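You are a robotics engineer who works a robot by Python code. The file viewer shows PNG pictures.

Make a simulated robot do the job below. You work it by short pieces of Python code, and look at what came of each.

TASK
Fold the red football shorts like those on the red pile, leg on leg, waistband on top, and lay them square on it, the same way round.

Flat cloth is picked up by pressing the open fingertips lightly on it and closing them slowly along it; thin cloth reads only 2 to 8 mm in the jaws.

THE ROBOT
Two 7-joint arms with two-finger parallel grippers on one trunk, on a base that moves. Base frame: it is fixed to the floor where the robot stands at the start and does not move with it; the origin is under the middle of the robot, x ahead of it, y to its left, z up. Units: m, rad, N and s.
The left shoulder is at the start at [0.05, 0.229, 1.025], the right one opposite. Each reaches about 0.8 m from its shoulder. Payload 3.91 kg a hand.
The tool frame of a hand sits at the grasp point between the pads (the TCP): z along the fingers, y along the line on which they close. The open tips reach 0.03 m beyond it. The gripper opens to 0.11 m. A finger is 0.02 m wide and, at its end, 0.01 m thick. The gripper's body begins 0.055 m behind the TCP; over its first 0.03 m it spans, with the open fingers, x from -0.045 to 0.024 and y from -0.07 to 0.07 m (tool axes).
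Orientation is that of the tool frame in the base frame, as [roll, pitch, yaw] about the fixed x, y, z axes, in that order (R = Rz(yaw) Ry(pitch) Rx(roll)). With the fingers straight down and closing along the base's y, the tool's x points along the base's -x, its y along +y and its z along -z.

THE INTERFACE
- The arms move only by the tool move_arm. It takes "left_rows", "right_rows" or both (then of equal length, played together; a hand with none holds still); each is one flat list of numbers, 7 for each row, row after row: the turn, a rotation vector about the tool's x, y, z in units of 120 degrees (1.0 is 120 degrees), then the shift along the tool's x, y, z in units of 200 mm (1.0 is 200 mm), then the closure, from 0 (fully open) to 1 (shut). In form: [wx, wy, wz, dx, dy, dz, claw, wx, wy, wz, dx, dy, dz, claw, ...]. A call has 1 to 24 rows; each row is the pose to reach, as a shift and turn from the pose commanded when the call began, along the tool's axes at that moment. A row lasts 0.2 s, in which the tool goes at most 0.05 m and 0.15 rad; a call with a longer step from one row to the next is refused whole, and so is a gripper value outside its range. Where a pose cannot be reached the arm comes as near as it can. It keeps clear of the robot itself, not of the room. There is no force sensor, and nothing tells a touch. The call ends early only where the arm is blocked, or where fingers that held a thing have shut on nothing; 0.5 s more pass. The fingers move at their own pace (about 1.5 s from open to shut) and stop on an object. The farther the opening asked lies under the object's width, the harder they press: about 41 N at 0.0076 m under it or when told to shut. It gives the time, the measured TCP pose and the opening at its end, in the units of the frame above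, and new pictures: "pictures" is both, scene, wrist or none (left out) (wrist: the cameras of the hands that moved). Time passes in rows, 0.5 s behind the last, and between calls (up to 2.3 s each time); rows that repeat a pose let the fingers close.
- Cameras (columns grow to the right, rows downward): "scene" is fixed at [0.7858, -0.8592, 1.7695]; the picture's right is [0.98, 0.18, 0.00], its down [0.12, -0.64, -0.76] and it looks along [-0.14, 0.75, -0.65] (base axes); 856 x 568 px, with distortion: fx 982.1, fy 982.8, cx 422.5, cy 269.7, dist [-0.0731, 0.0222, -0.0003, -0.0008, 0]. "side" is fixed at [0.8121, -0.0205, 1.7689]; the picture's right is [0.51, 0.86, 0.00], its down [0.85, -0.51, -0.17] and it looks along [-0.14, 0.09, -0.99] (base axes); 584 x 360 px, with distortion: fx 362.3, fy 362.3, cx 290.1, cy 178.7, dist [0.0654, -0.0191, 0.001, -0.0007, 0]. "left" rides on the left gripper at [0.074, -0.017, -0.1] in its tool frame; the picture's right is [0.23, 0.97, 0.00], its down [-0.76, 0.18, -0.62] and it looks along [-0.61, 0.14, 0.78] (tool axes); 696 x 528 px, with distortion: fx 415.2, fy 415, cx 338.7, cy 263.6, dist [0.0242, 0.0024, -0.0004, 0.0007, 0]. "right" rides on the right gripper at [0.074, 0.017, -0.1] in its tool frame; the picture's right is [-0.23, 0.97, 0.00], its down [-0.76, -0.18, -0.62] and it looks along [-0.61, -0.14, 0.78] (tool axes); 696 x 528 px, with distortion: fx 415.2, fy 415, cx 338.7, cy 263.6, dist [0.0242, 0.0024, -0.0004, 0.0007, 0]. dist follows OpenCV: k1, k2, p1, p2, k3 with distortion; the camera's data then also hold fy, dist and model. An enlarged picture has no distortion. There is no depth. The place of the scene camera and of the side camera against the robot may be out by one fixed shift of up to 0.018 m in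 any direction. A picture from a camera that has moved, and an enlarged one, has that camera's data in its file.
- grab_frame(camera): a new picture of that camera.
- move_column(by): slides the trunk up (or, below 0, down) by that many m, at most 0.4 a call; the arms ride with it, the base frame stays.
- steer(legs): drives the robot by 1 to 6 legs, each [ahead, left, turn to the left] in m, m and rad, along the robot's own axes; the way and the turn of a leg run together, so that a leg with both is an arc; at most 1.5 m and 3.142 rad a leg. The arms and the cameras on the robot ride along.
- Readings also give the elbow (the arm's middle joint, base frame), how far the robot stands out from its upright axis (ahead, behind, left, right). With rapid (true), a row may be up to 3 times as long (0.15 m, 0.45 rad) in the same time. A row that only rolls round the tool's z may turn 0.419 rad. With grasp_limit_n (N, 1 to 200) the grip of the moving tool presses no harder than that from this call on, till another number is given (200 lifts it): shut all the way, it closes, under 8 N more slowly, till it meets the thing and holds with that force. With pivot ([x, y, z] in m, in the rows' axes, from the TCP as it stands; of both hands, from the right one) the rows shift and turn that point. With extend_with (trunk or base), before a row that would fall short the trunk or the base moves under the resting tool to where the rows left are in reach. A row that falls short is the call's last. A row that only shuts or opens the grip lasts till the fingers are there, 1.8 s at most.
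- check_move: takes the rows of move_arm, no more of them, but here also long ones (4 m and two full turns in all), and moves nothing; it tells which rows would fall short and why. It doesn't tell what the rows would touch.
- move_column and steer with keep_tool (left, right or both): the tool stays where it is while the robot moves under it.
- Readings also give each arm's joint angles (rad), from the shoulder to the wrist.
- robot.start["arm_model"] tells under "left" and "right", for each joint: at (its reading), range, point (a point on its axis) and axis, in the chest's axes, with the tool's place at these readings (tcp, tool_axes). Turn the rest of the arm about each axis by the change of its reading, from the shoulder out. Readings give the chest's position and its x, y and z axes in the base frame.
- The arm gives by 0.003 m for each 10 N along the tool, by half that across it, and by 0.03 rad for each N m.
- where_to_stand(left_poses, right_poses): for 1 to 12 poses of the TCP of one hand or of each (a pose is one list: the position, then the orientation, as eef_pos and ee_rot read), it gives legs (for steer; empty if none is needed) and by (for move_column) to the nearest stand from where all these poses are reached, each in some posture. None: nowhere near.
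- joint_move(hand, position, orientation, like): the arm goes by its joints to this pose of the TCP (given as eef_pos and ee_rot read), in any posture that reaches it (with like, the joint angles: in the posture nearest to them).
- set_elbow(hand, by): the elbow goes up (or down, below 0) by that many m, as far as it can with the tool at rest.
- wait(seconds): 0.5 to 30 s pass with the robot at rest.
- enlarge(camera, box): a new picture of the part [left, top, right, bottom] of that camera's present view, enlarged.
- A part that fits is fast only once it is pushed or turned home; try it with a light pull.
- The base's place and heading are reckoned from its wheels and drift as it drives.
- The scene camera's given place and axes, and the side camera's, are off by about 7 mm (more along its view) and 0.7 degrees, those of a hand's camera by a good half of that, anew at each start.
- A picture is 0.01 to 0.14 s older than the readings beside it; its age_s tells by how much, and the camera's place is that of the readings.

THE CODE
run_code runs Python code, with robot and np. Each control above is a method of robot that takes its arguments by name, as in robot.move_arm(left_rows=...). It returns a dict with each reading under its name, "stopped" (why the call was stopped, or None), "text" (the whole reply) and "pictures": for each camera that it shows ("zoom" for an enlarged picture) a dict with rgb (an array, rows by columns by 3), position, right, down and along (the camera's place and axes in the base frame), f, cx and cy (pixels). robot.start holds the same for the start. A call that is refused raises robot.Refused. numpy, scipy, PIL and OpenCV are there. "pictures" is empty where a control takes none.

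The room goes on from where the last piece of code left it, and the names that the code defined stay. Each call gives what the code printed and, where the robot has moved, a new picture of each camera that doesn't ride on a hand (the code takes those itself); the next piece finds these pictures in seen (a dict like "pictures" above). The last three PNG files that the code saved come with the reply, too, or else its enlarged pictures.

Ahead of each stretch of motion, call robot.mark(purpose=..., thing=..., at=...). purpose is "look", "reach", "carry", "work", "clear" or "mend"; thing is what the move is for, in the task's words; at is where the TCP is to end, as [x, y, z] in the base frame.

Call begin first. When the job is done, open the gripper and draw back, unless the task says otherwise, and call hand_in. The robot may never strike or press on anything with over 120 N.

Request:
begin()

```text
The code runs in /workdir/runs/start0.
time: 0.0
left_eef_pos: [0.507, 0.1791, 1.1721]
left_ee_rot: [3.14, 0.0, -3.138]
left_grip_width: 0.11
left_joint angles: [2.499, 0.225, -2.335, 0.869, -0.621, 1.861, -2.716]
left_elbow: [0.244, 0.2841, 1.261]
right_eef_pos: [0.3799, -0.174, 1.158]
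right_ee_rot: [3.142, -0.002, 3.139]
right_grip_width: 0.11
right_joint angles: [2.698, 0.559, -2.094, 1.543, -0.675, 1.796, -2.311]
right_elbow: [0.176, -0.379, 1.2658]
trunk travel left (down, up): [-0.245, 0.258]
robot x, y, heading: [0.002, -0.0018, -0.002]
stands out: [0.55, 0.3, 0.36, 0.45]
chest position: [0.0, 0.0002, 1.0248]
chest axes: [[1.0, 0.0, 0.0], [0.0, 1.0, 0.0], [0.0, 0.0, 1.0]]
at 0 s; pictures: scene, side
```

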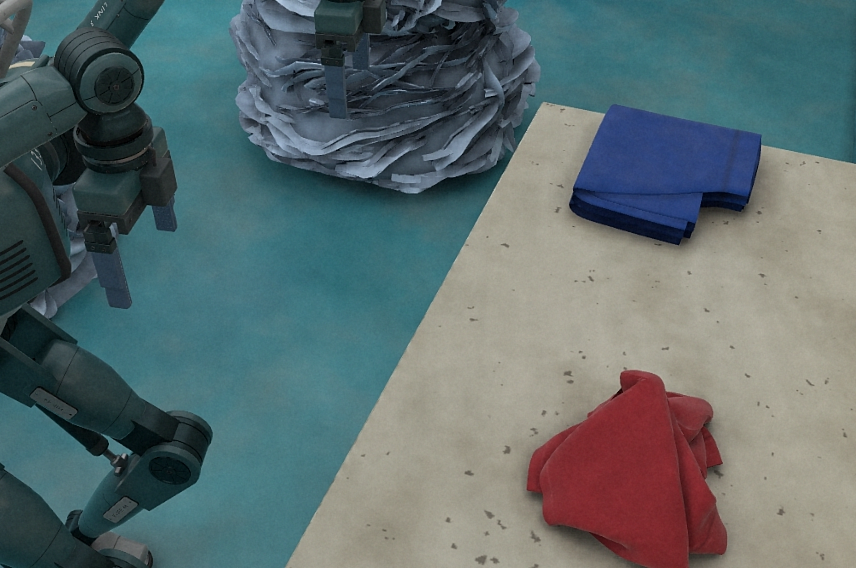

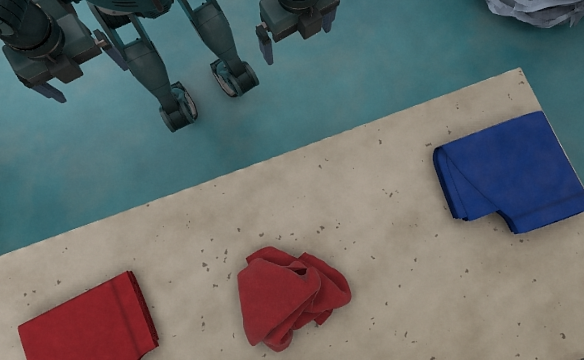

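```python
import numpy as np
from PIL import Image
print(robot.start.keys())
print(robot.start['text'] if 'text' in robot.start else '')
print(robot.start['arm_model'])
for c,p in robot.start['pictures'].items():
    print(c,{k:v for k,v in p.items() if k!='rgb'})
r=robot.enlarge(camera='side',box=[0,240,180,360])
Image.fromarray(r['pictures']['zoom']['rgb']).save('z1.png')
r=robot.enlarge(camera='side',box=[210,230,390,360])
Image.fromarray(r['pictures']['zoom']['rgb']).save('z2.png')
r=robot.enlarge(camera='scene',box=[480,350,780,568])
Image.fromarray(r['pictures']['zoom']['rgb']).save('z3.png')
print({k:v for k,v in r['pictures']['zoom'].items() if k!='rgb'})
```

```text
dict_keys(['stopped', 'text', 'time', 'left_eef_pos', 'left_ee_rot', 'left_grip_width', 'left_joint angles', 'left_elbow', 'right_eef_pos', 'right_ee_rot', 'right_grip_width', 'right_joint angles', 'right_elbow', 'trunk travel left (down, up)', 'robot x, y, heading', 'stands out', 'chest position', 'chest axes', 'pictures', 'arm_model'])
time: 0.0
left_eef_pos: [0.507, 0.1791, 1.1721]
left_ee_rot: [3.14, 0.0, -3.138]
left_grip_width: 0.11
left_joint angles: [2.499, 0.225, -2.335, 0.869, -0.621, 1.861, -2.716]
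left_elbow: [0.244, 0.2841, 1.261]
right_eef_pos: [0.3799, -0.174, 1.158]
right_ee_rot: [3.142, -0.002, 3.139]
right_grip_width: 0.11
right_joint angles: [2.698, 0.559, -2.094, 1.543, -0.675, 1.796, -2.311]
right_elbow: [0.176, -0.379, 1.2658]
trunk travel left (down, up): [-0.245, 0.258]
robot x, y, heading: [0.002, -0.0018, -0.002]
stands out: [0.55, 0.3, 0.36, 0.45]
chest position: [0.0, 0.0002, 1.0248]
chest axes: [[1.0, 0.0, 0.0], [0.0, 1.0, 0.0], [0.0, 0.0, 1.0]]
{'left': {'at': [2.49861, 0.22532, -2.33473, 0.86882, -0.62151, 1.8607, -2.71556], 'range': [[-1.15192, 2.96706], [-0.40143, 2.56563], [-2.56563, 2.56563], [0.03491, 2.51327], [-2.86234, 2.86234], [-2.00713, 2.00713], [-3.00197, 3.00197]], 'point': [[0.05, 0.1646, 0.0], [0.05, 0.229, 0.0], [0.1044, 0.2498, 0.0725], [0.2442, 0.2842, 0.2361], [0.3286, 0.259, 0.2791], [0.5069, 0.1788, 0.3374], [0.5069, 0.1789, 0.2824]], 'axis': [[0.0, -1.0, 0.0], [-0.8003, 0.0, 0.5996], [-0.5845, -0.2235, -0.78], [0.4852, 0.6743, -0.5567], [-0.874, 0.3931, -0.2856], [0.4097, 0.9122, 0.0016], [-0.0005, -0.0015, 1.0]], 'slides': [False, False, False, False, False, False, False], 'tcp': [0.507, 0.1791, 0.1474], 'tool_axes': [[-1.0, -0.0039, -0.0005], [-0.0039, 1.0, 0.0015], [0.0005, 0.0015, -1.0]]}, 'right': {'at': [2.69758, 0.55868, -2.09422, 1.54287, -0.67614, 1.79612, -2.30994], 'range': [[-1.15192, 2.96706], [-0.40143, 2.56563], [-2.56563, 2.56563], [0.03491, 2.51327], [-2.86234, 2.86234], [-2.00713, 2.00713], [-3.00197, 3.00197]], 'point': [[0.05, -0.1646, 0.0], [0.05, -0.229, 0.0], [0.0839, -0.2783, 0.0712], [0.1759, -0.3786, 0.2414], [0.246, -0.3206, 0.2778], [0.3803, -0.1738, 0.323], [0.3802, -0.1739, 0.268]], 'axis': [[0.0, -1.0, 0.0], [0.9031, 0.0, -0.4295], [0.3642, -0.5301, 0.7658], [-0.6684, 0.4238, 0.6113], [0.6585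, 0.7193, 0.2213], [-0.7378, 0.675, 0.0012], [-0.0024, -0.0008, -1.0]], 'slides': [False, False, False, False, False, False, False], 'tcp': [0.3799, -0.174, 0.133], 'tool_axes': [[-1.0, 0.0018, 0.0024], [0.0018, 1.0, -0.0008], [-0.0024, -0.0008, -1.0]]}}
scene {'position': array([ 0.7858, -0.8592,  1.7695]), 'right': array([0.9832, 0.1823, 0.    ]), 'down': array([ 0.1188, -0.6408, -0.7585]), 'along': array([-0.1383,  0.7458, -0.6517]), 'f': 982.1, 'cx': 422.5, 'cy': 269.7, 'fy': 982.8, 'dist': array([-0.0731,  0.0222, -0.0003, -0.0008,  0.    ]), 'model': 'radial', 'age_s': 0.043}
right {'position': array([ 0.3071, -0.1559,  1.2582]), 'right': array([ 0.2294,  0.9733, -0.0012]), 'down': array([ 0.7626, -0.1789,  0.6216]), 'along': array([ 0.6048, -0.1435, -0.7833]), 'f': 415.2, 'cx': 338.7, 'cy': 263.6, 'fy': 415.0, 'dist': array([ 0.0242,  0.0024, -0.0004,  0.0007,  0.    ]), 'model': 'radial', 'age_s': 0.043}
left {'position': array([0.4339, 0.1614, 1.2722]), 'right': array([-0.2305,  0.9731,  0.0014]), 'down': array([0.7605, 0.1793, 0.6242]), 'along': array([ 0.6071,  0.1449, -0.7813]), 'f': 415.2, 'cx': 338.7, 'cy': 263.6, 'fy': 415.0, 'dist': array([ 0.0242,  0.0024, -0.0004,  0.0007,  0.    ]), 'model': 'radial', 'age_s': 0.03}
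side {'position': array([ 0.8121, -0.0205,  1.7689]), 'right': array([0.5122, 0.8589, 0.    ]), 'down': array([ 0.8469, -0.5051, -0.1662]), 'along': array([-0.1427,  0.0851, -0.9861]), 'f': 362.3, 'cx': 290.1, 'cy': 178.7, 'fy': 362.3, 'dist': array([ 0.0654, -0.0191,  0.001 , -0.0007,  0.    ]), 'model': 'radial', 'age_s': 0.032}
{'position': array([ 0.7858, -0.8592,  1.7695]), 'right': array([0.9832, 0.1823, 0.    ]), 'down': array([ 0.1188, -0.6408, -0.7585]), 'along': array([-0.1383,  0.7458, -0.6517]), 'f': 2505.5, 'cx': -109.5, 'cy': -205.1, 'age_s': 0.043}
at 0 s; pictures: z1.png, z2.png, z3.png
```

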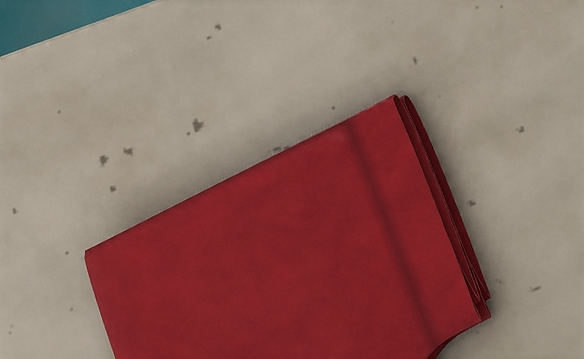

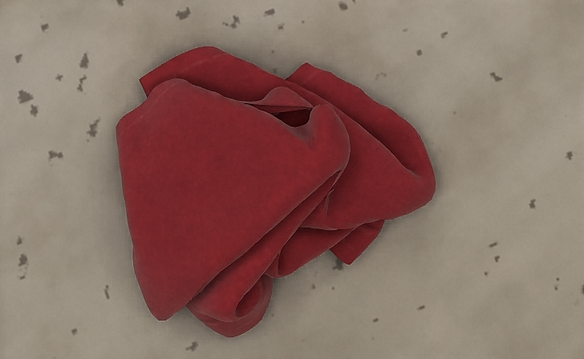

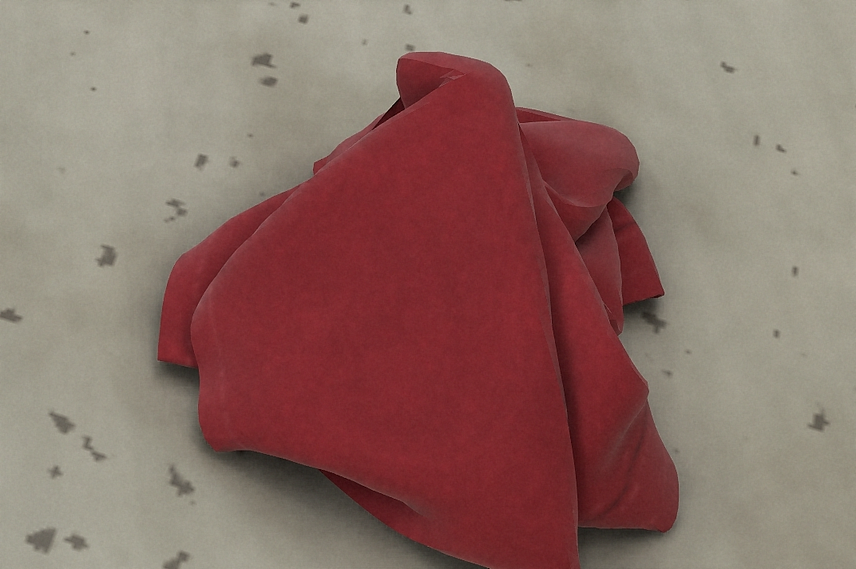

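```python
for c in ['left','right']:
    r=robot.grab_frame(camera=c)
    Image.fromarray(r['pictures'][c]['rgb']).save(c+'.png')
r=robot.enlarge(camera='scene',box=[550,90,790,260])
Image.fromarray(r['pictures']['zoom']['rgb']).save('z3.png')
```

```text
at 0 s; pictures: left.png, right.png, z3.png
```

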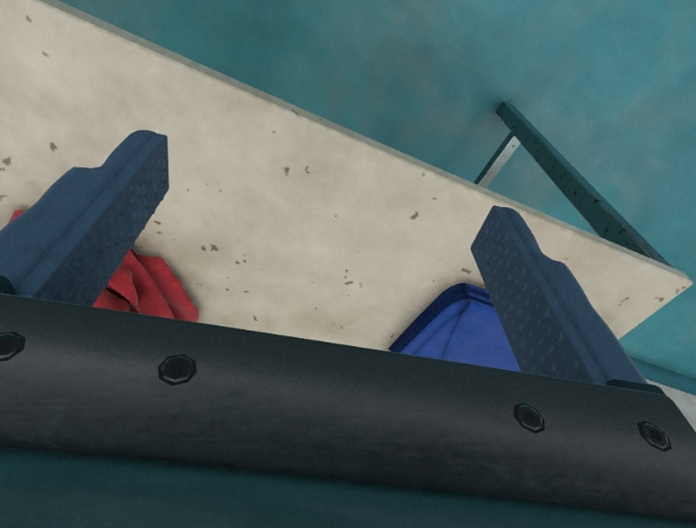

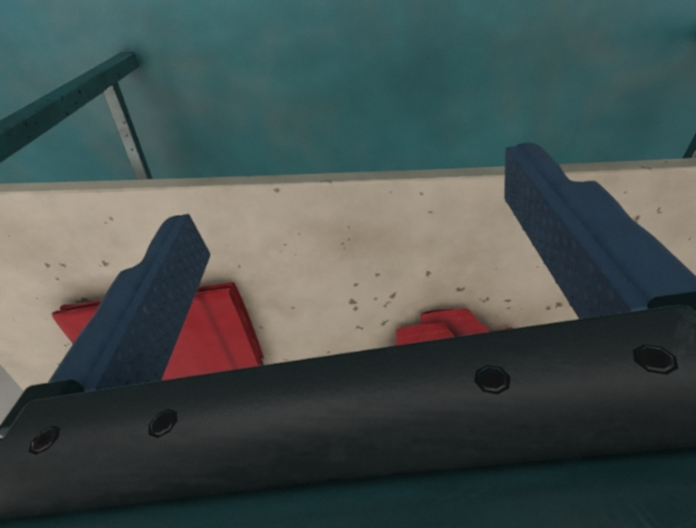

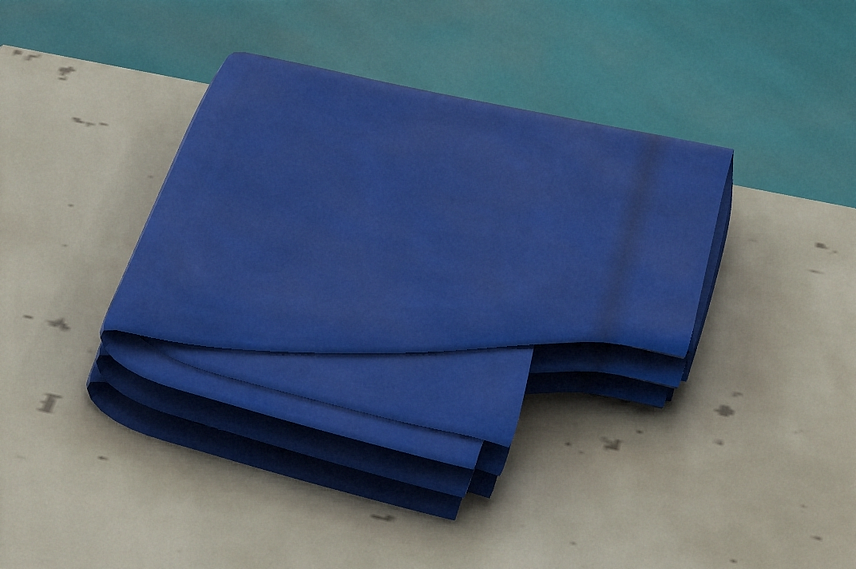

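```python
import cv2
from scipy.spatial.transform import Rotation as Rot
def K(p): return np.array([[p['f'],0,p['cx']],[0,p.get('fy',p['f']),p['cy']],[0,0,1.]])
def Rc(p): return np.array([p['right'],p['down'],p['along']]).T
def D(p): return np.array(p.get('dist',np.zeros(5)),float)
def ray(p,u,v):
    n=cv2.undistortPoints(np.array([[[u,v]]],float),K(p),D(p))[0,0]
    d=Rc(p)@np.array([n[0],n[1],1.]); return np.array(p['position']),d/np.linalg.norm(d)
def onz(p,u,v,z):
    o,d=ray(p,u,v); return o+d*(z-o[2])/d[2]
def proj(p,X):
    X=np.atleast_2d(X).astype(float); Y=(X-np.array(p['position']))@Rc(p)
    return cv2.projectPoints(Y,np.zeros(3),np.zeros(3),K(p),D(p))[0][:,0]
def tri(*obs):
    A=np.zeros((3,3));b=np.zeros(3);L=[]
    for p,u,v in obs:
        o,d=ray(p,u,v);M=np.eye(3)-np.outer(d,d);A+=M;b+=M@o;L.append((o,M))
    X=np.linalg.solve(A,b); return X,[round(float(np.linalg.norm(M@(X-o))),4) for o,M in L]
np.set_printoptions(precision=4,suppress=True)
P0=robot.start['pictures']; S=P0['scene']; T=P0['side']
print('table corner',tri((S,543,102),(T,520,68)))
print('blue',tri((S,613,104),(T,542,111)))
print('blue',tri((S,572,190),(T,434,148)))
print('blue',tri((S,681,243),(T,452,218)))
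for c in P0: Image.fromarray(P0[c]['rgb']).save('s_'+c+'.png')
def topview(p,z,x0,x1,y0,y1,res=0.001):
    # picture: up = +x, left = +y
    xs=np.arange(x1,x0,-res); ys=np.arange(y1,y0,-res)
    Xg,Yg=np.meshgrid(xs,ys,indexing='ij')
    X=np.stack([Xg.ravel(),Yg.ravel(),np.full(Xg.size,z)],1)
    Y=(X-np.array(p['position']))@Rc(p)
    x=Y[:,0]/Y[:,2];y=Y[:,1]/Y[:,2];r2=x*x+y*y;k=D(p)
    rad=1+k[0]*r2+k[1]*r2*r2
    xd=x*rad+2*k[2]*x*y+k[3]*(r2+2*x*x); yd=y*rad+k[2]*(r2+2*y*y)+2*k[3]*x*y
    u=xd*p['f']+p['cx'];v=yd*p.get('fy',p['f'])+p['cy']
    u[Y[:,2]<0.01]=-1
    return cv2.remap(p['rgb'],u.reshape(Xg.shape).astype(np.float32),v.reshape(Xg.shape).astype(np.float32),cv2.INTER_CUBIC)
```

```text
table corner (array([0.7232, 0.7783, 0.7954]), [0.0075, 0.0075])
blue (array([0.8525, 0.7133, 0.8453]), [0.0078, 0.0078])
blue (array([0.7948, 0.416 , 0.8581]), [0.0058, 0.0058])
blue (array([0.9714, 0.3689, 0.8155]), [0.006, 0.006])
at 0 s; pictures: s_right.png, s_left.png, s_side.png
```

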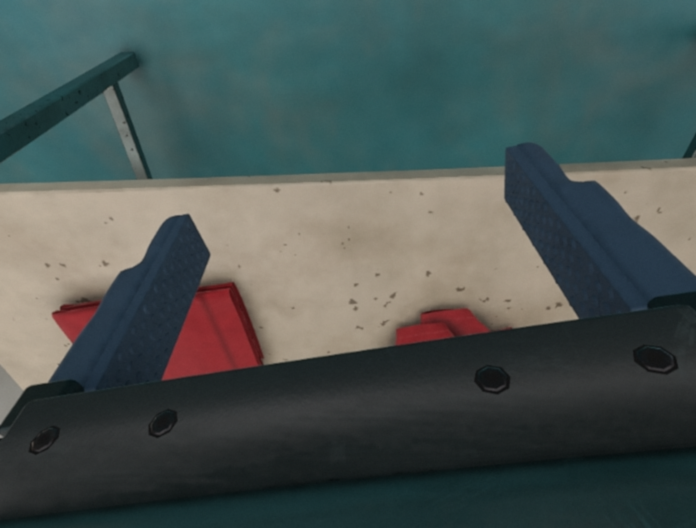

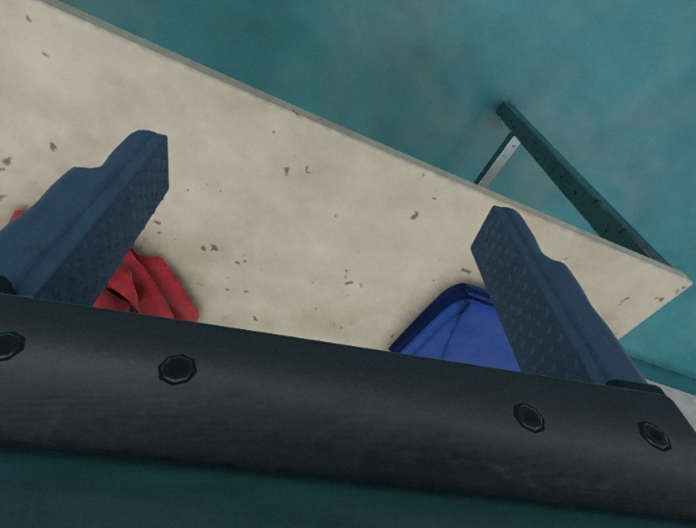

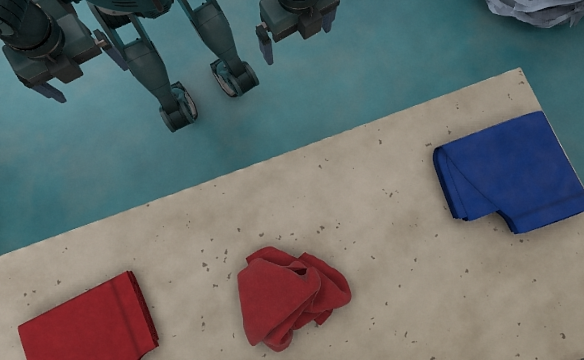

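```python
def grid(im,x0,x1,y0,y1,res,step=0.1):
    im=im.copy()
    for x in np.arange(np.ceil(x0/step)*step,x1,step):
        r=int(round((x1-x)/res)); cv2.line(im,(0,r),(im.shape[1],r),(255,255,0),1); cv2.putText(im,'%.2f'%x,(2,r-2),0,0.4,(255,255,255),1)
    for y in np.arange(np.ceil(y0/step)*step,y1,step):
        c=int(round((y1-y)/res)); cv2.line(im,(c,0),(c,im.shape[0]),(255,255,0),1); cv2.putText(im,'%.2f'%y,(c+2,12),0,0.4,(255,255,255),1)
    return im
box=(0.4,1.4,-0.9,0.9)
ims={c:grid(topview(P0[c],0.795,*box,res=0.0015),*box,0.0015) for c in P0}
Image.fromarray(ims['side']).save('a.png')
Image.fromarray(ims['scene']).save('b.png')
Image.fromarray(np.vstack([ims['left'],ims['right']])).save('c.png')
```

```text
at 0 s; pictures: a.png, b.png, c.png
```

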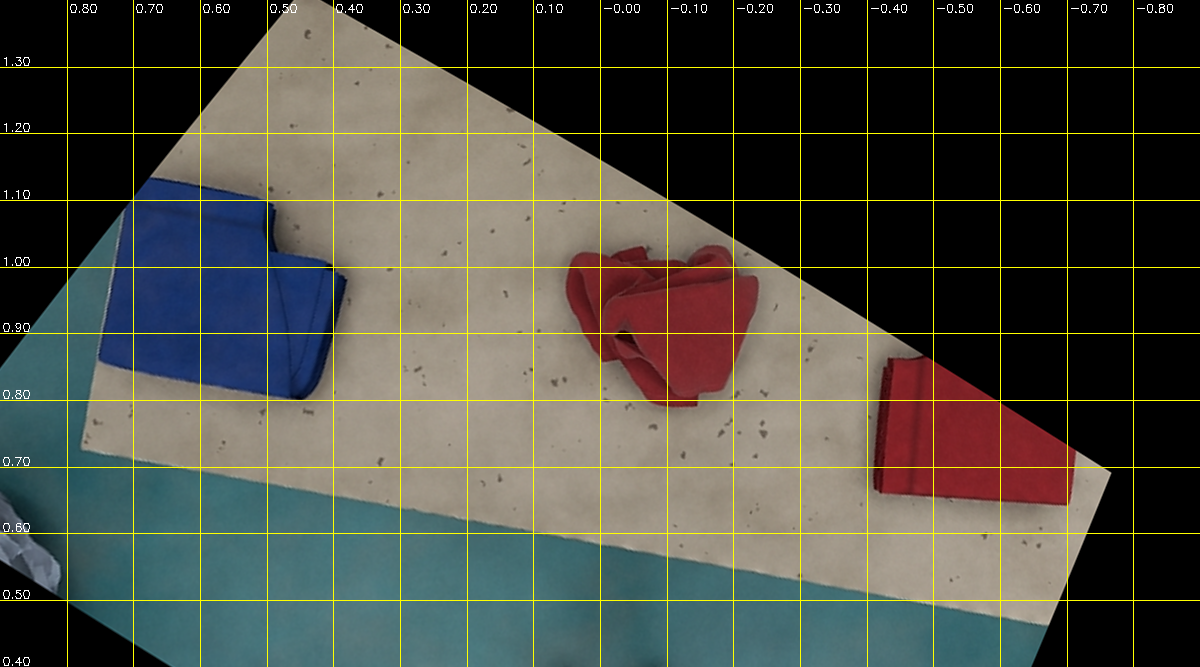

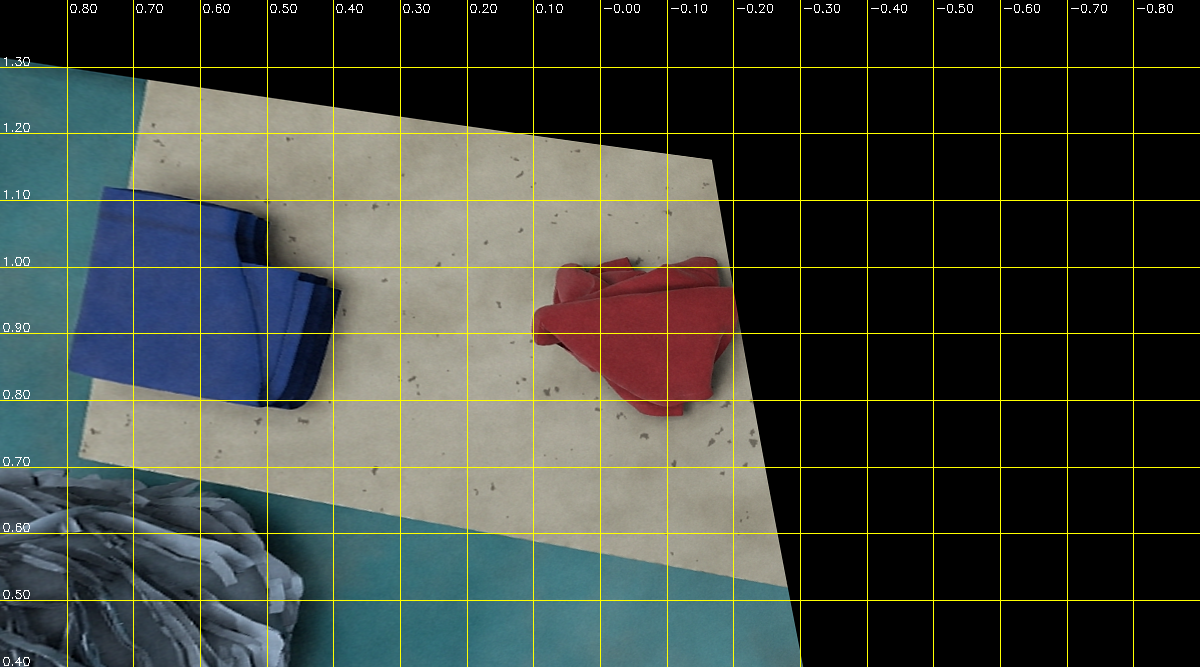

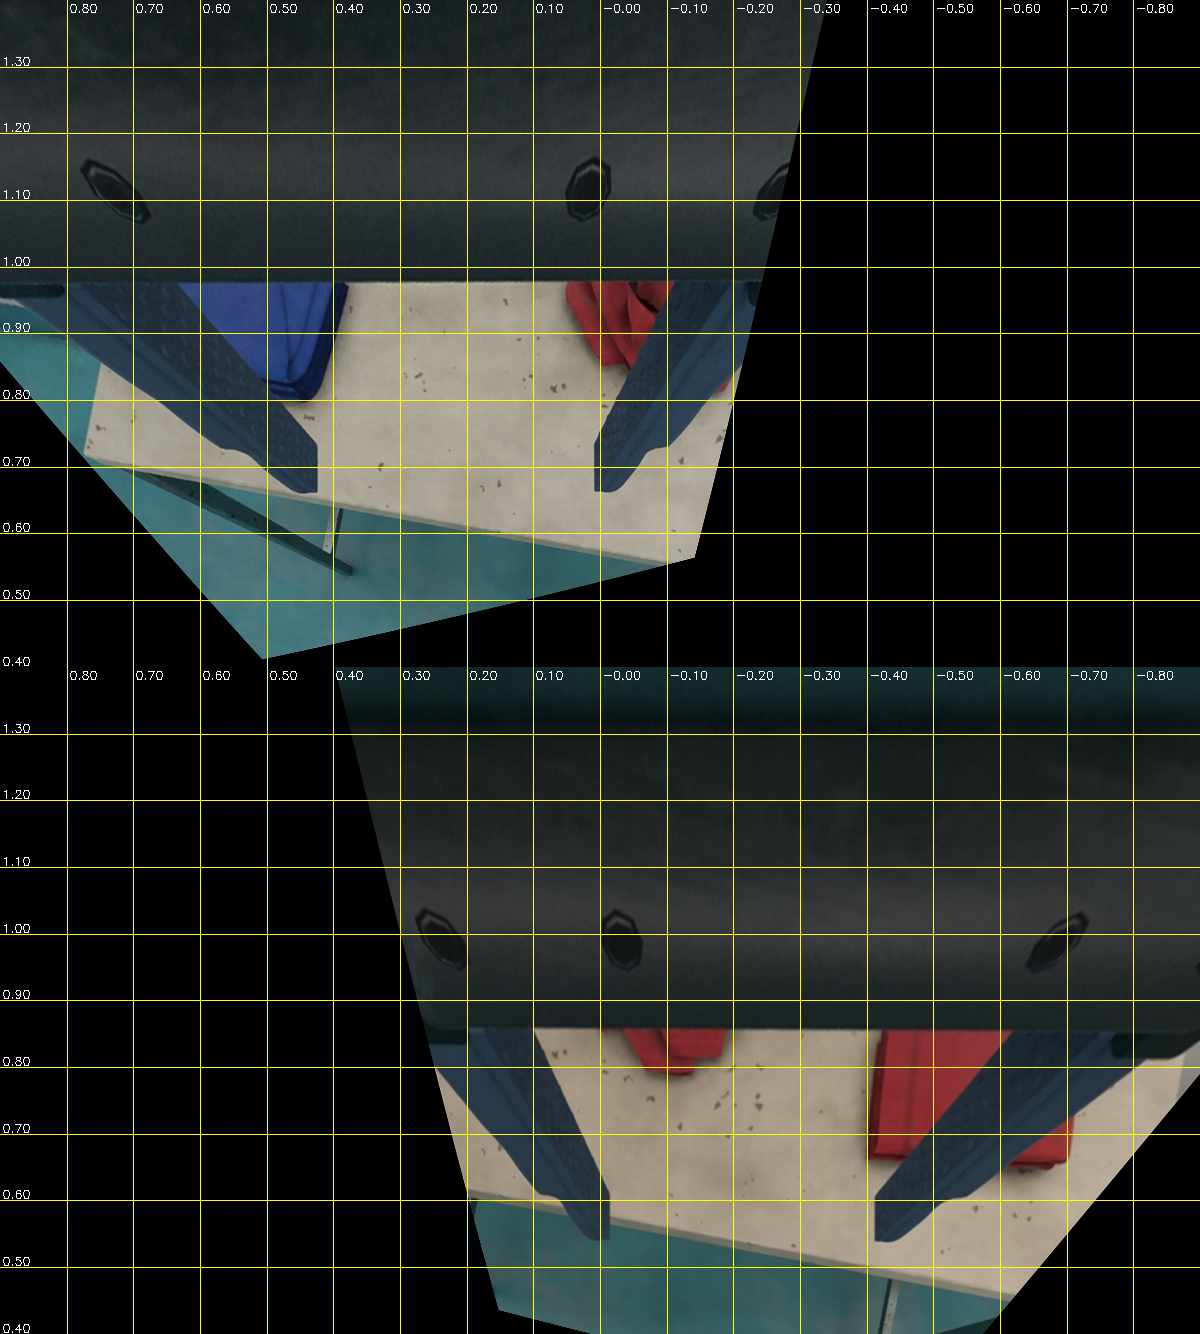

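```python
def zoom(cam,box,name,gain=1.0,gamma=1.0):
    r=robot.enlarge(camera=cam,box=[int(b) for b in box]); p=r['pictures']['zoom']
    im=p['rgb'].astype(float)/255
    im=np.clip(im*gain,0,1)**gamma
    if name: Image.fromarray((im*255).astype(np.uint8)).save(name)
    return p
za=zoom('scene',[520,360,665,470],'a.png',1.5,0.8)
zb=zoom('scene',[610,360,755,470],'b.png',1.5,0.8)
zc=zoom('scene',[520,440,740,568],'c.png',1.5,0.8)
```

```text
at 0 s; pictures: a.png, b.png, c.png
```

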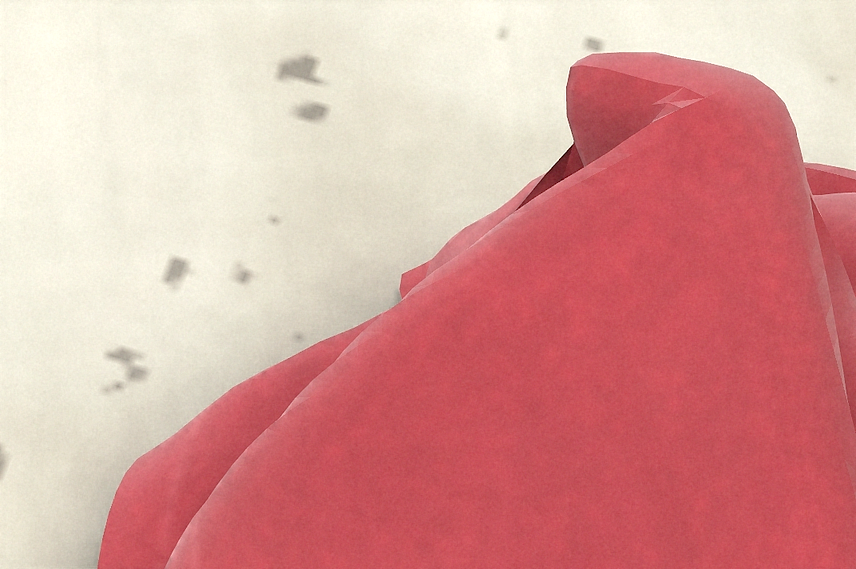

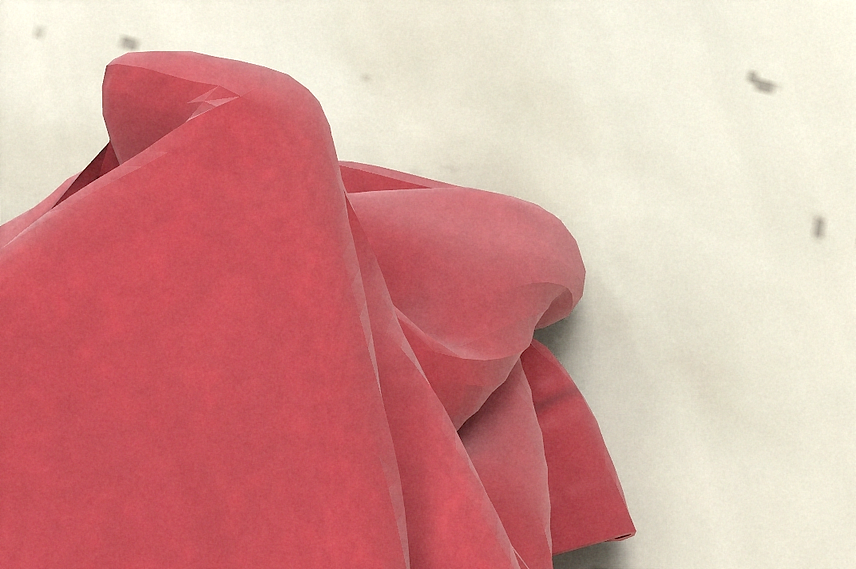

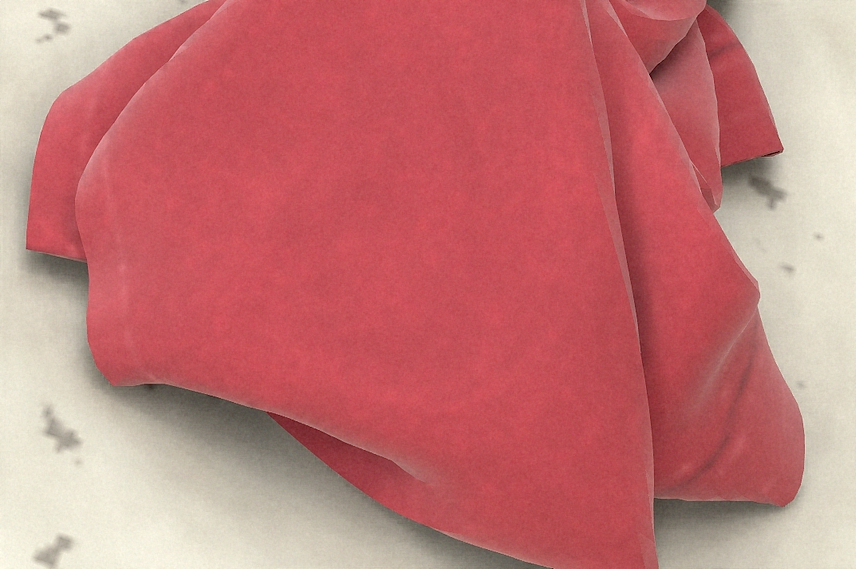

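```python
def mosaic(cam,box,nx,ny,z,reg,res=0.0004,gain=1.5,gamma=0.8):
    l,t,r_,b=box; w=(r_-l)/nx; h=(b-t)/ny; acc=None
    for i in range(nx):
        for j in range(ny):
            W,H=(584,360) if cam=='side' else ((856,568) if cam=='scene' else (696,528))
            p=zoom(cam,[max(0,l+i*w-3),max(0,t+j*h-3),min(W,l+(i+1)*w+3),min(H,t+(j+1)*h+3)],None)
            im=topview(p,z,*reg,res=res).astype(float)
            q=dict(p); q['rgb']=np.full_like(p['rgb'],255); m=topview(q,z,*reg,res=res)[...,:1].astype(float)/255
            m=cv2.erode((m>0.99).astype(np.uint8),np.ones((5,5)))[...,None].astype(float)
            if acc is None: acc=im*m; ms=m
            else: acc+=im*m; ms=ms+m
    im=acc/np.maximum(ms,1e-6)/255
    return (np.clip(im*gain,0,1)**gamma*255).astype(np.uint8)
reg=(0.74,1.08,-0.28,0.10)
im=mosaic('side',[225,235,365,360],2,2,0.82,reg,res=0.00035)
Image.fromarray(im).save('a.png')
zl=zoom('left',[70,220,230,340],'b.png',1.5,0.8)
zr=zoom('right',[380,280,530,370],'c.png',1.5,0.8)
```

```text
at 0 s; pictures: a.png, b.png, c.png
```

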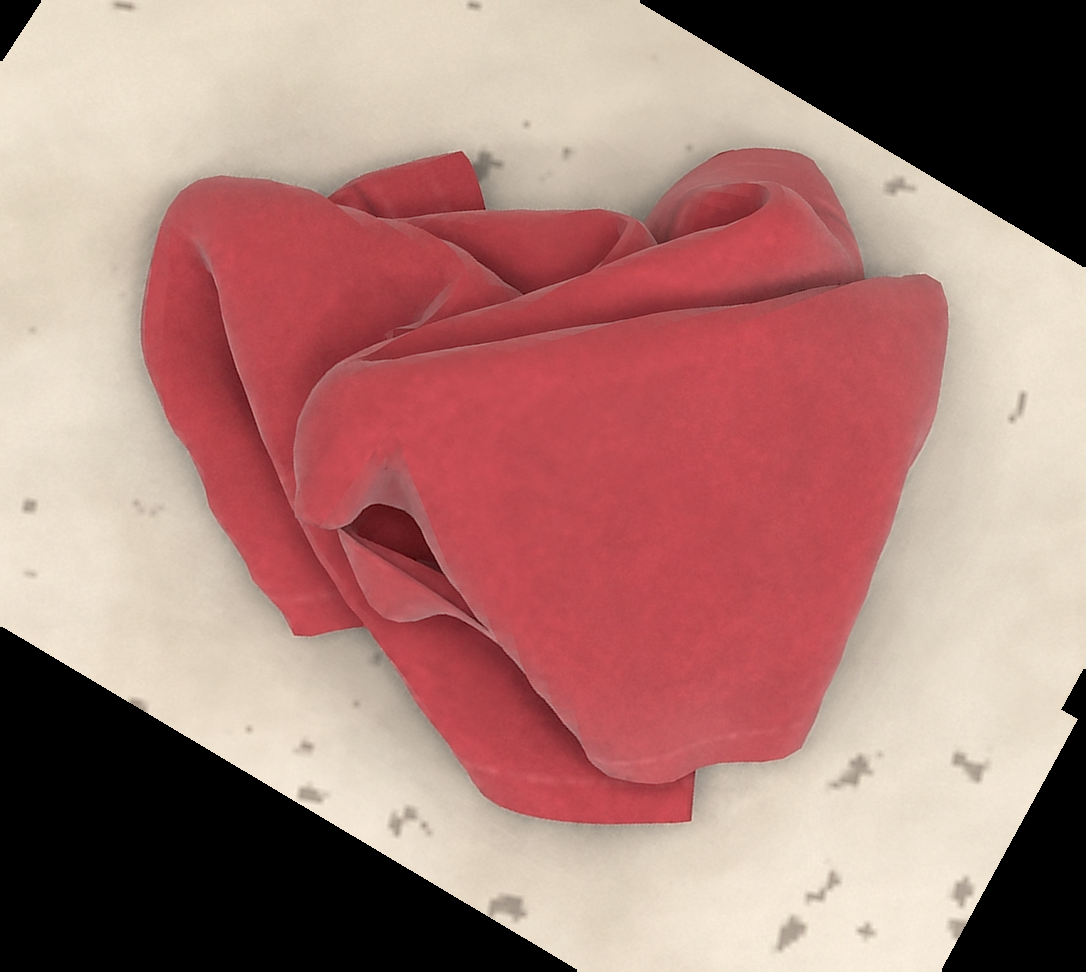

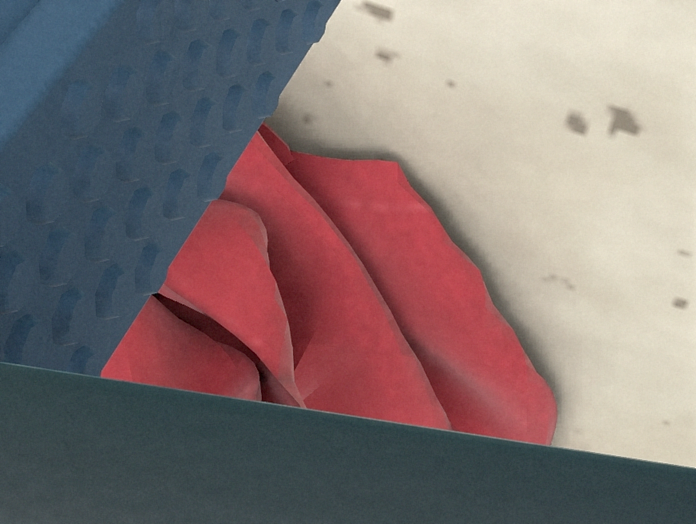

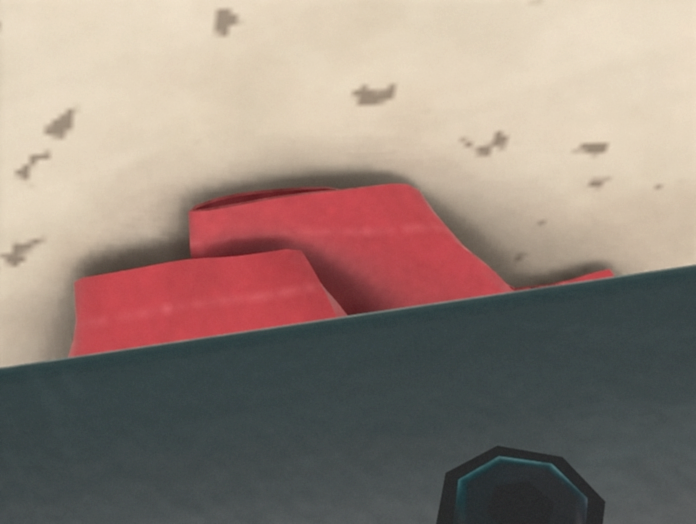

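```python
reg=(0.76,1.18,0.34,0.80)
im=mosaic('side',[420,100,584,245],2,3,0.84,reg,res=0.00045,gain=2.0)
Image.fromarray(im).save('a.png')
reg=(0.60,0.92,-0.76,-0.36)
im=mosaic('side',[10,260,170,360],2,2,0.84,reg,res=0.0004)
Image.fromarray(im).save('b.png')
zb=zoom('scene',[630,160,770,253],'c.png',2.2,0.7)
```

```text
at 0 s; pictures: a.png, b.png, c.png
```

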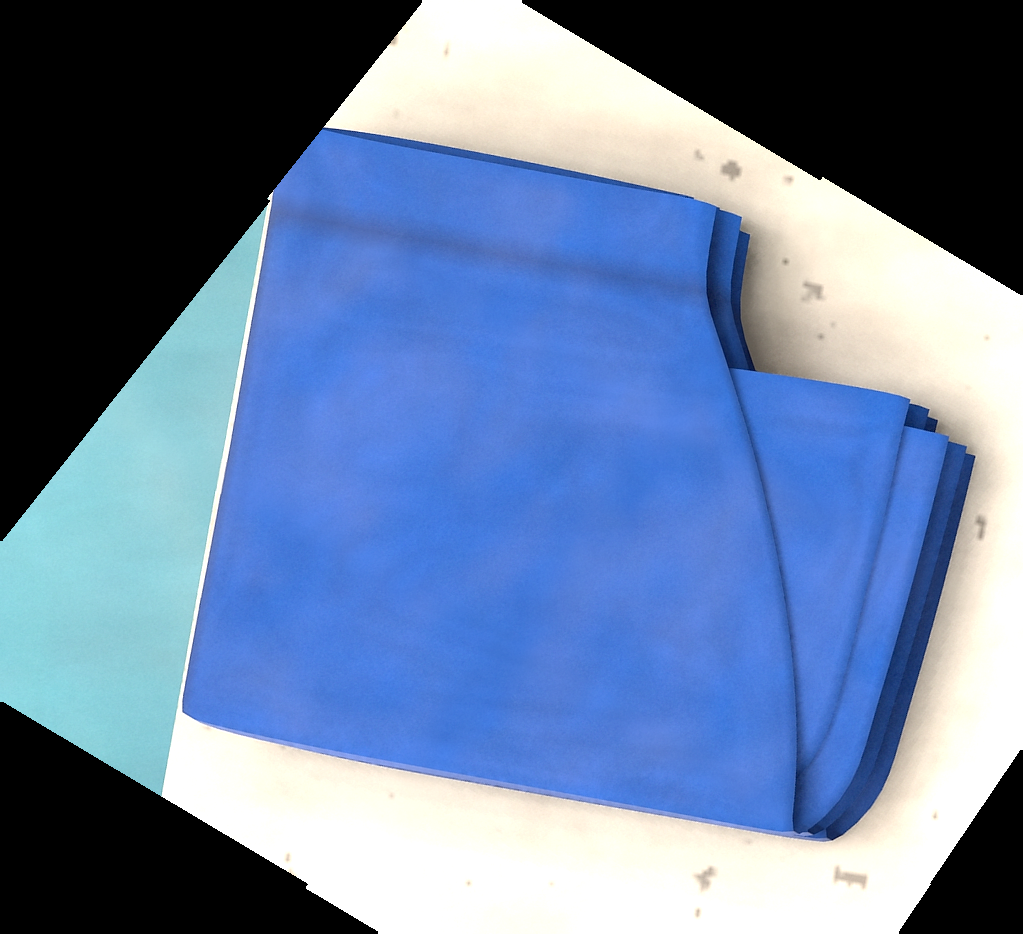

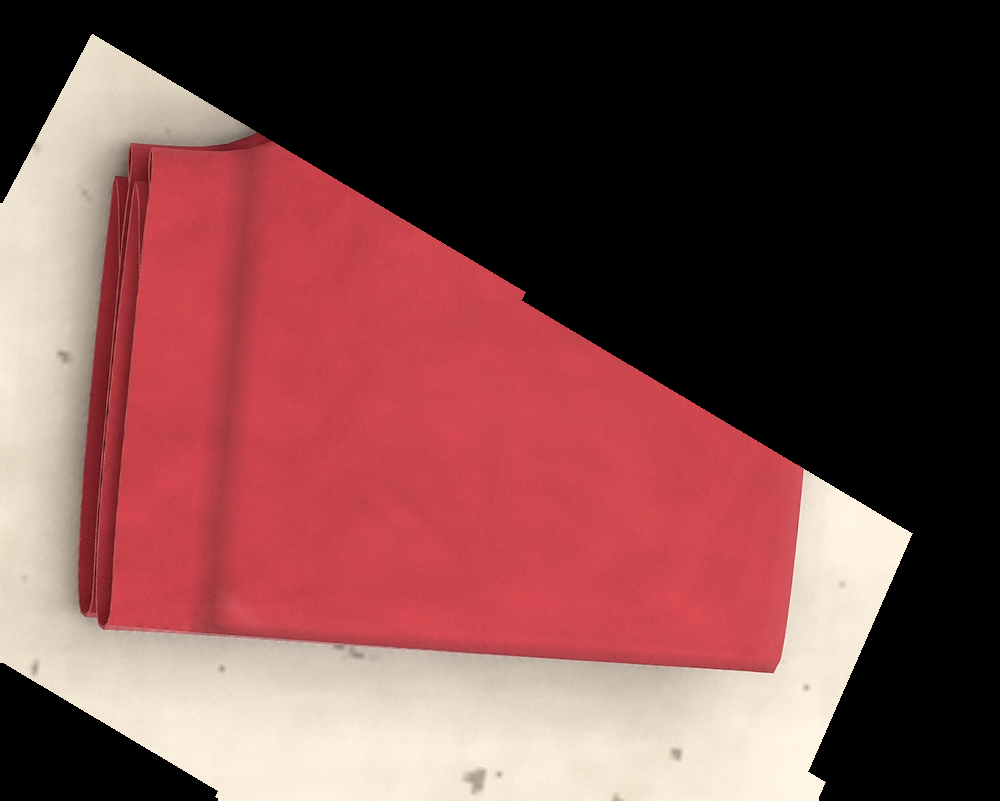

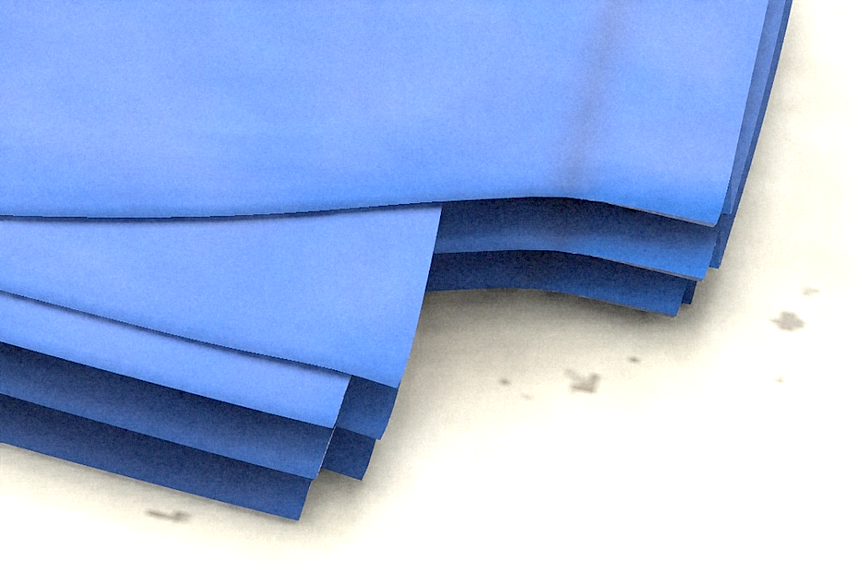

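```python
za=zoom('scene',[0,130,330,568],'a.png',1.8,0.7)
zb=zoom('side',[0,0,350,140],'b.png',1.8,0.7)
zc=zoom('scene',[690,415,735,480],None)
zd=zoom('side',[300,295,345,335],None)
def br(p,g=1.5,ga=0.8): return (np.clip(p['rgb']/255.*g,0,1)**ga*255).astype(np.uint8)
print(zc['rgb'].shape,zd['rgb'].shape,za['rgb'].shape,zb['rgb'].shape)
H=max(zc['rgb'].shape[0],zd['rgb'].shape[0])
def pad(a,H): return np.pad(a,((0,H-a.shape[0]),(0,0),(0,0)))
Image.fromarray(np.hstack([pad(br(zc),H),pad(br(zd),H)])).save('c.png')
def ony(p,u,v,y):
    o,d=ray(p,u,v); return o+d*(y-o[1])/d[1]
for nm,u,v,y in [('knee L',212,435,0.13),('chest',68,250,0.0),('chest',68,250,-0.08),('wheel',150,555,0.15),('hip',30,310,0.1)]:
    print(nm,ony(S,u,v,y))
```

```text
(569, 856, 3) (359, 584, 3) (569, 856, 3) (359, 584, 3)
knee L [0.2401 0.13   0.4797]
chest [0.167  0.     0.9798]
chest [ 0.2247 -0.08    1.0533]
wheel [0.0303 0.15   0.0273]
hip [-0.0024  0.1     0.7544]
at 0 s; pictures: a.png, b.png, c.png
```

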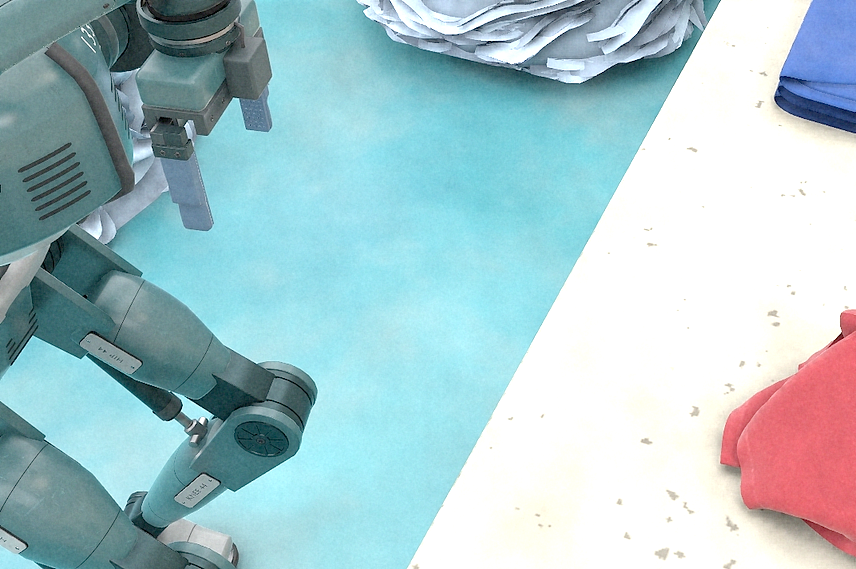

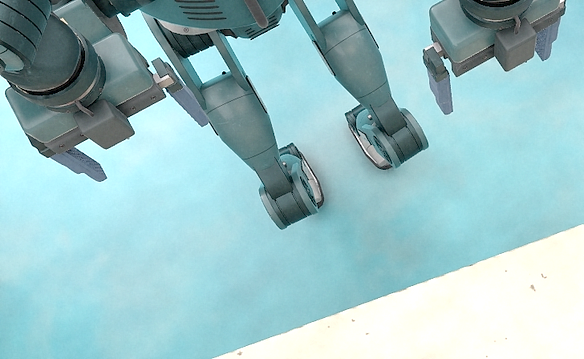

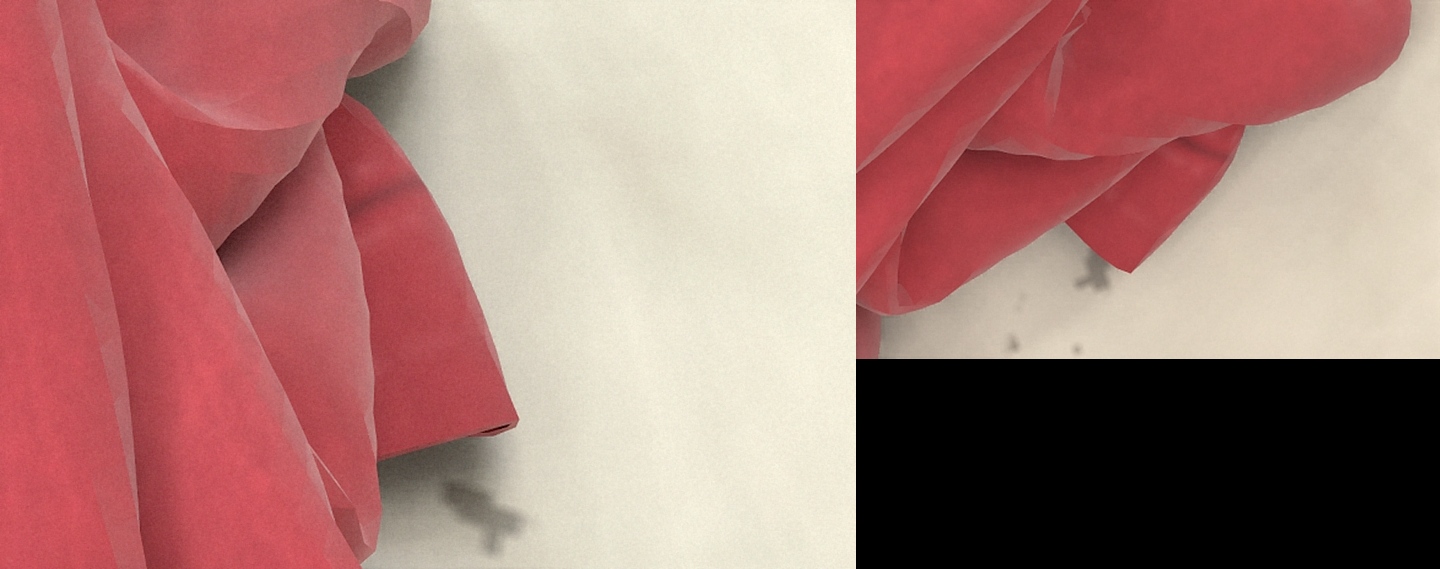

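```python
from scipy import ndimage as ndi
from scipy.optimize import least_squares
from scipy.spatial import cKDTree
def blobs(im,res,box,z,minarea=8e-6):
    g=im.astype(float).mean(2); 
    sat=(im.max(2).astype(float)-im.min(2))/np.maximum(im.max(2),1)
    table=(sat<0.3)&(g>40)&(im[...,0].astype(int)>=im[...,2].astype(int)+3)
    k=int(0.03/res)|1
    bg=cv2.medianBlur(g.astype(np.uint8),k).astype(float)
    d=(bg-cv2.GaussianBlur(g,(0,0),0.0008/res))/np.maximum(bg,1)
    good=ndi.binary_erosion(ndi.binary_closing(table,iterations=3),iterations=int(0.012/res))
    lab,n=ndi.label((d>0.10)&good); out=[]
    for i,sl in enumerate(ndi.find_objects(lab)):
        m=(lab[sl]==i+1); a=m.sum()*res*res
        if a<minarea or a>4e-4: continue
        w=d[sl]*m; rr,cc=np.mgrid[sl]
        out.append([box[1]-(rr*w).sum()/w.sum()*res,box[3]-(cc*w).sum()/w.sum()*res,z,a])
    return np.array(out)
box=(0.42,1.42,-0.8,0.82); res=0.001; Z0=0.795
M={}
M['side']=mosaic('side',[0,60,584,360],4,3,Z0,box,res=res,gain=1,gamma=1)
M['scene']=mosaic('scene',[280,95,856,568],2,2,Z0,box,res=res,gain=1,gamma=1)
M['left']=mosaic('left',[0,0,696,390],3,2,Z0,box,res=res,gain=1,gamma=1)
M['right']=mosaic('right',[0,160,696,400],3,1,Z0,box,res=res,gain=1,gamma=1)
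B={c:blobs(M[c],res,box,Z0) for c in M}
print({c:len(B[c]) for c in B})
im=M['side'].copy()
for c,col in zip(['side','scene','left','right'],[(255,255,0),(0,255,0),(0,0,255),(255,0,255)]):
    for b in B[c]: cv2.circle(im,(int((box[3]-b[1])/res),int((box[1]-b[0])/res)),4,col,1)
Image.fromarray(im).save('a.png')
Image.fromarray(M['side']).save('side_map.jpg',quality=95)
```

```text
{'side': 103, 'scene': 86, 'left': 38, 'right': 36}
at 0 s; pictures: a.png
```

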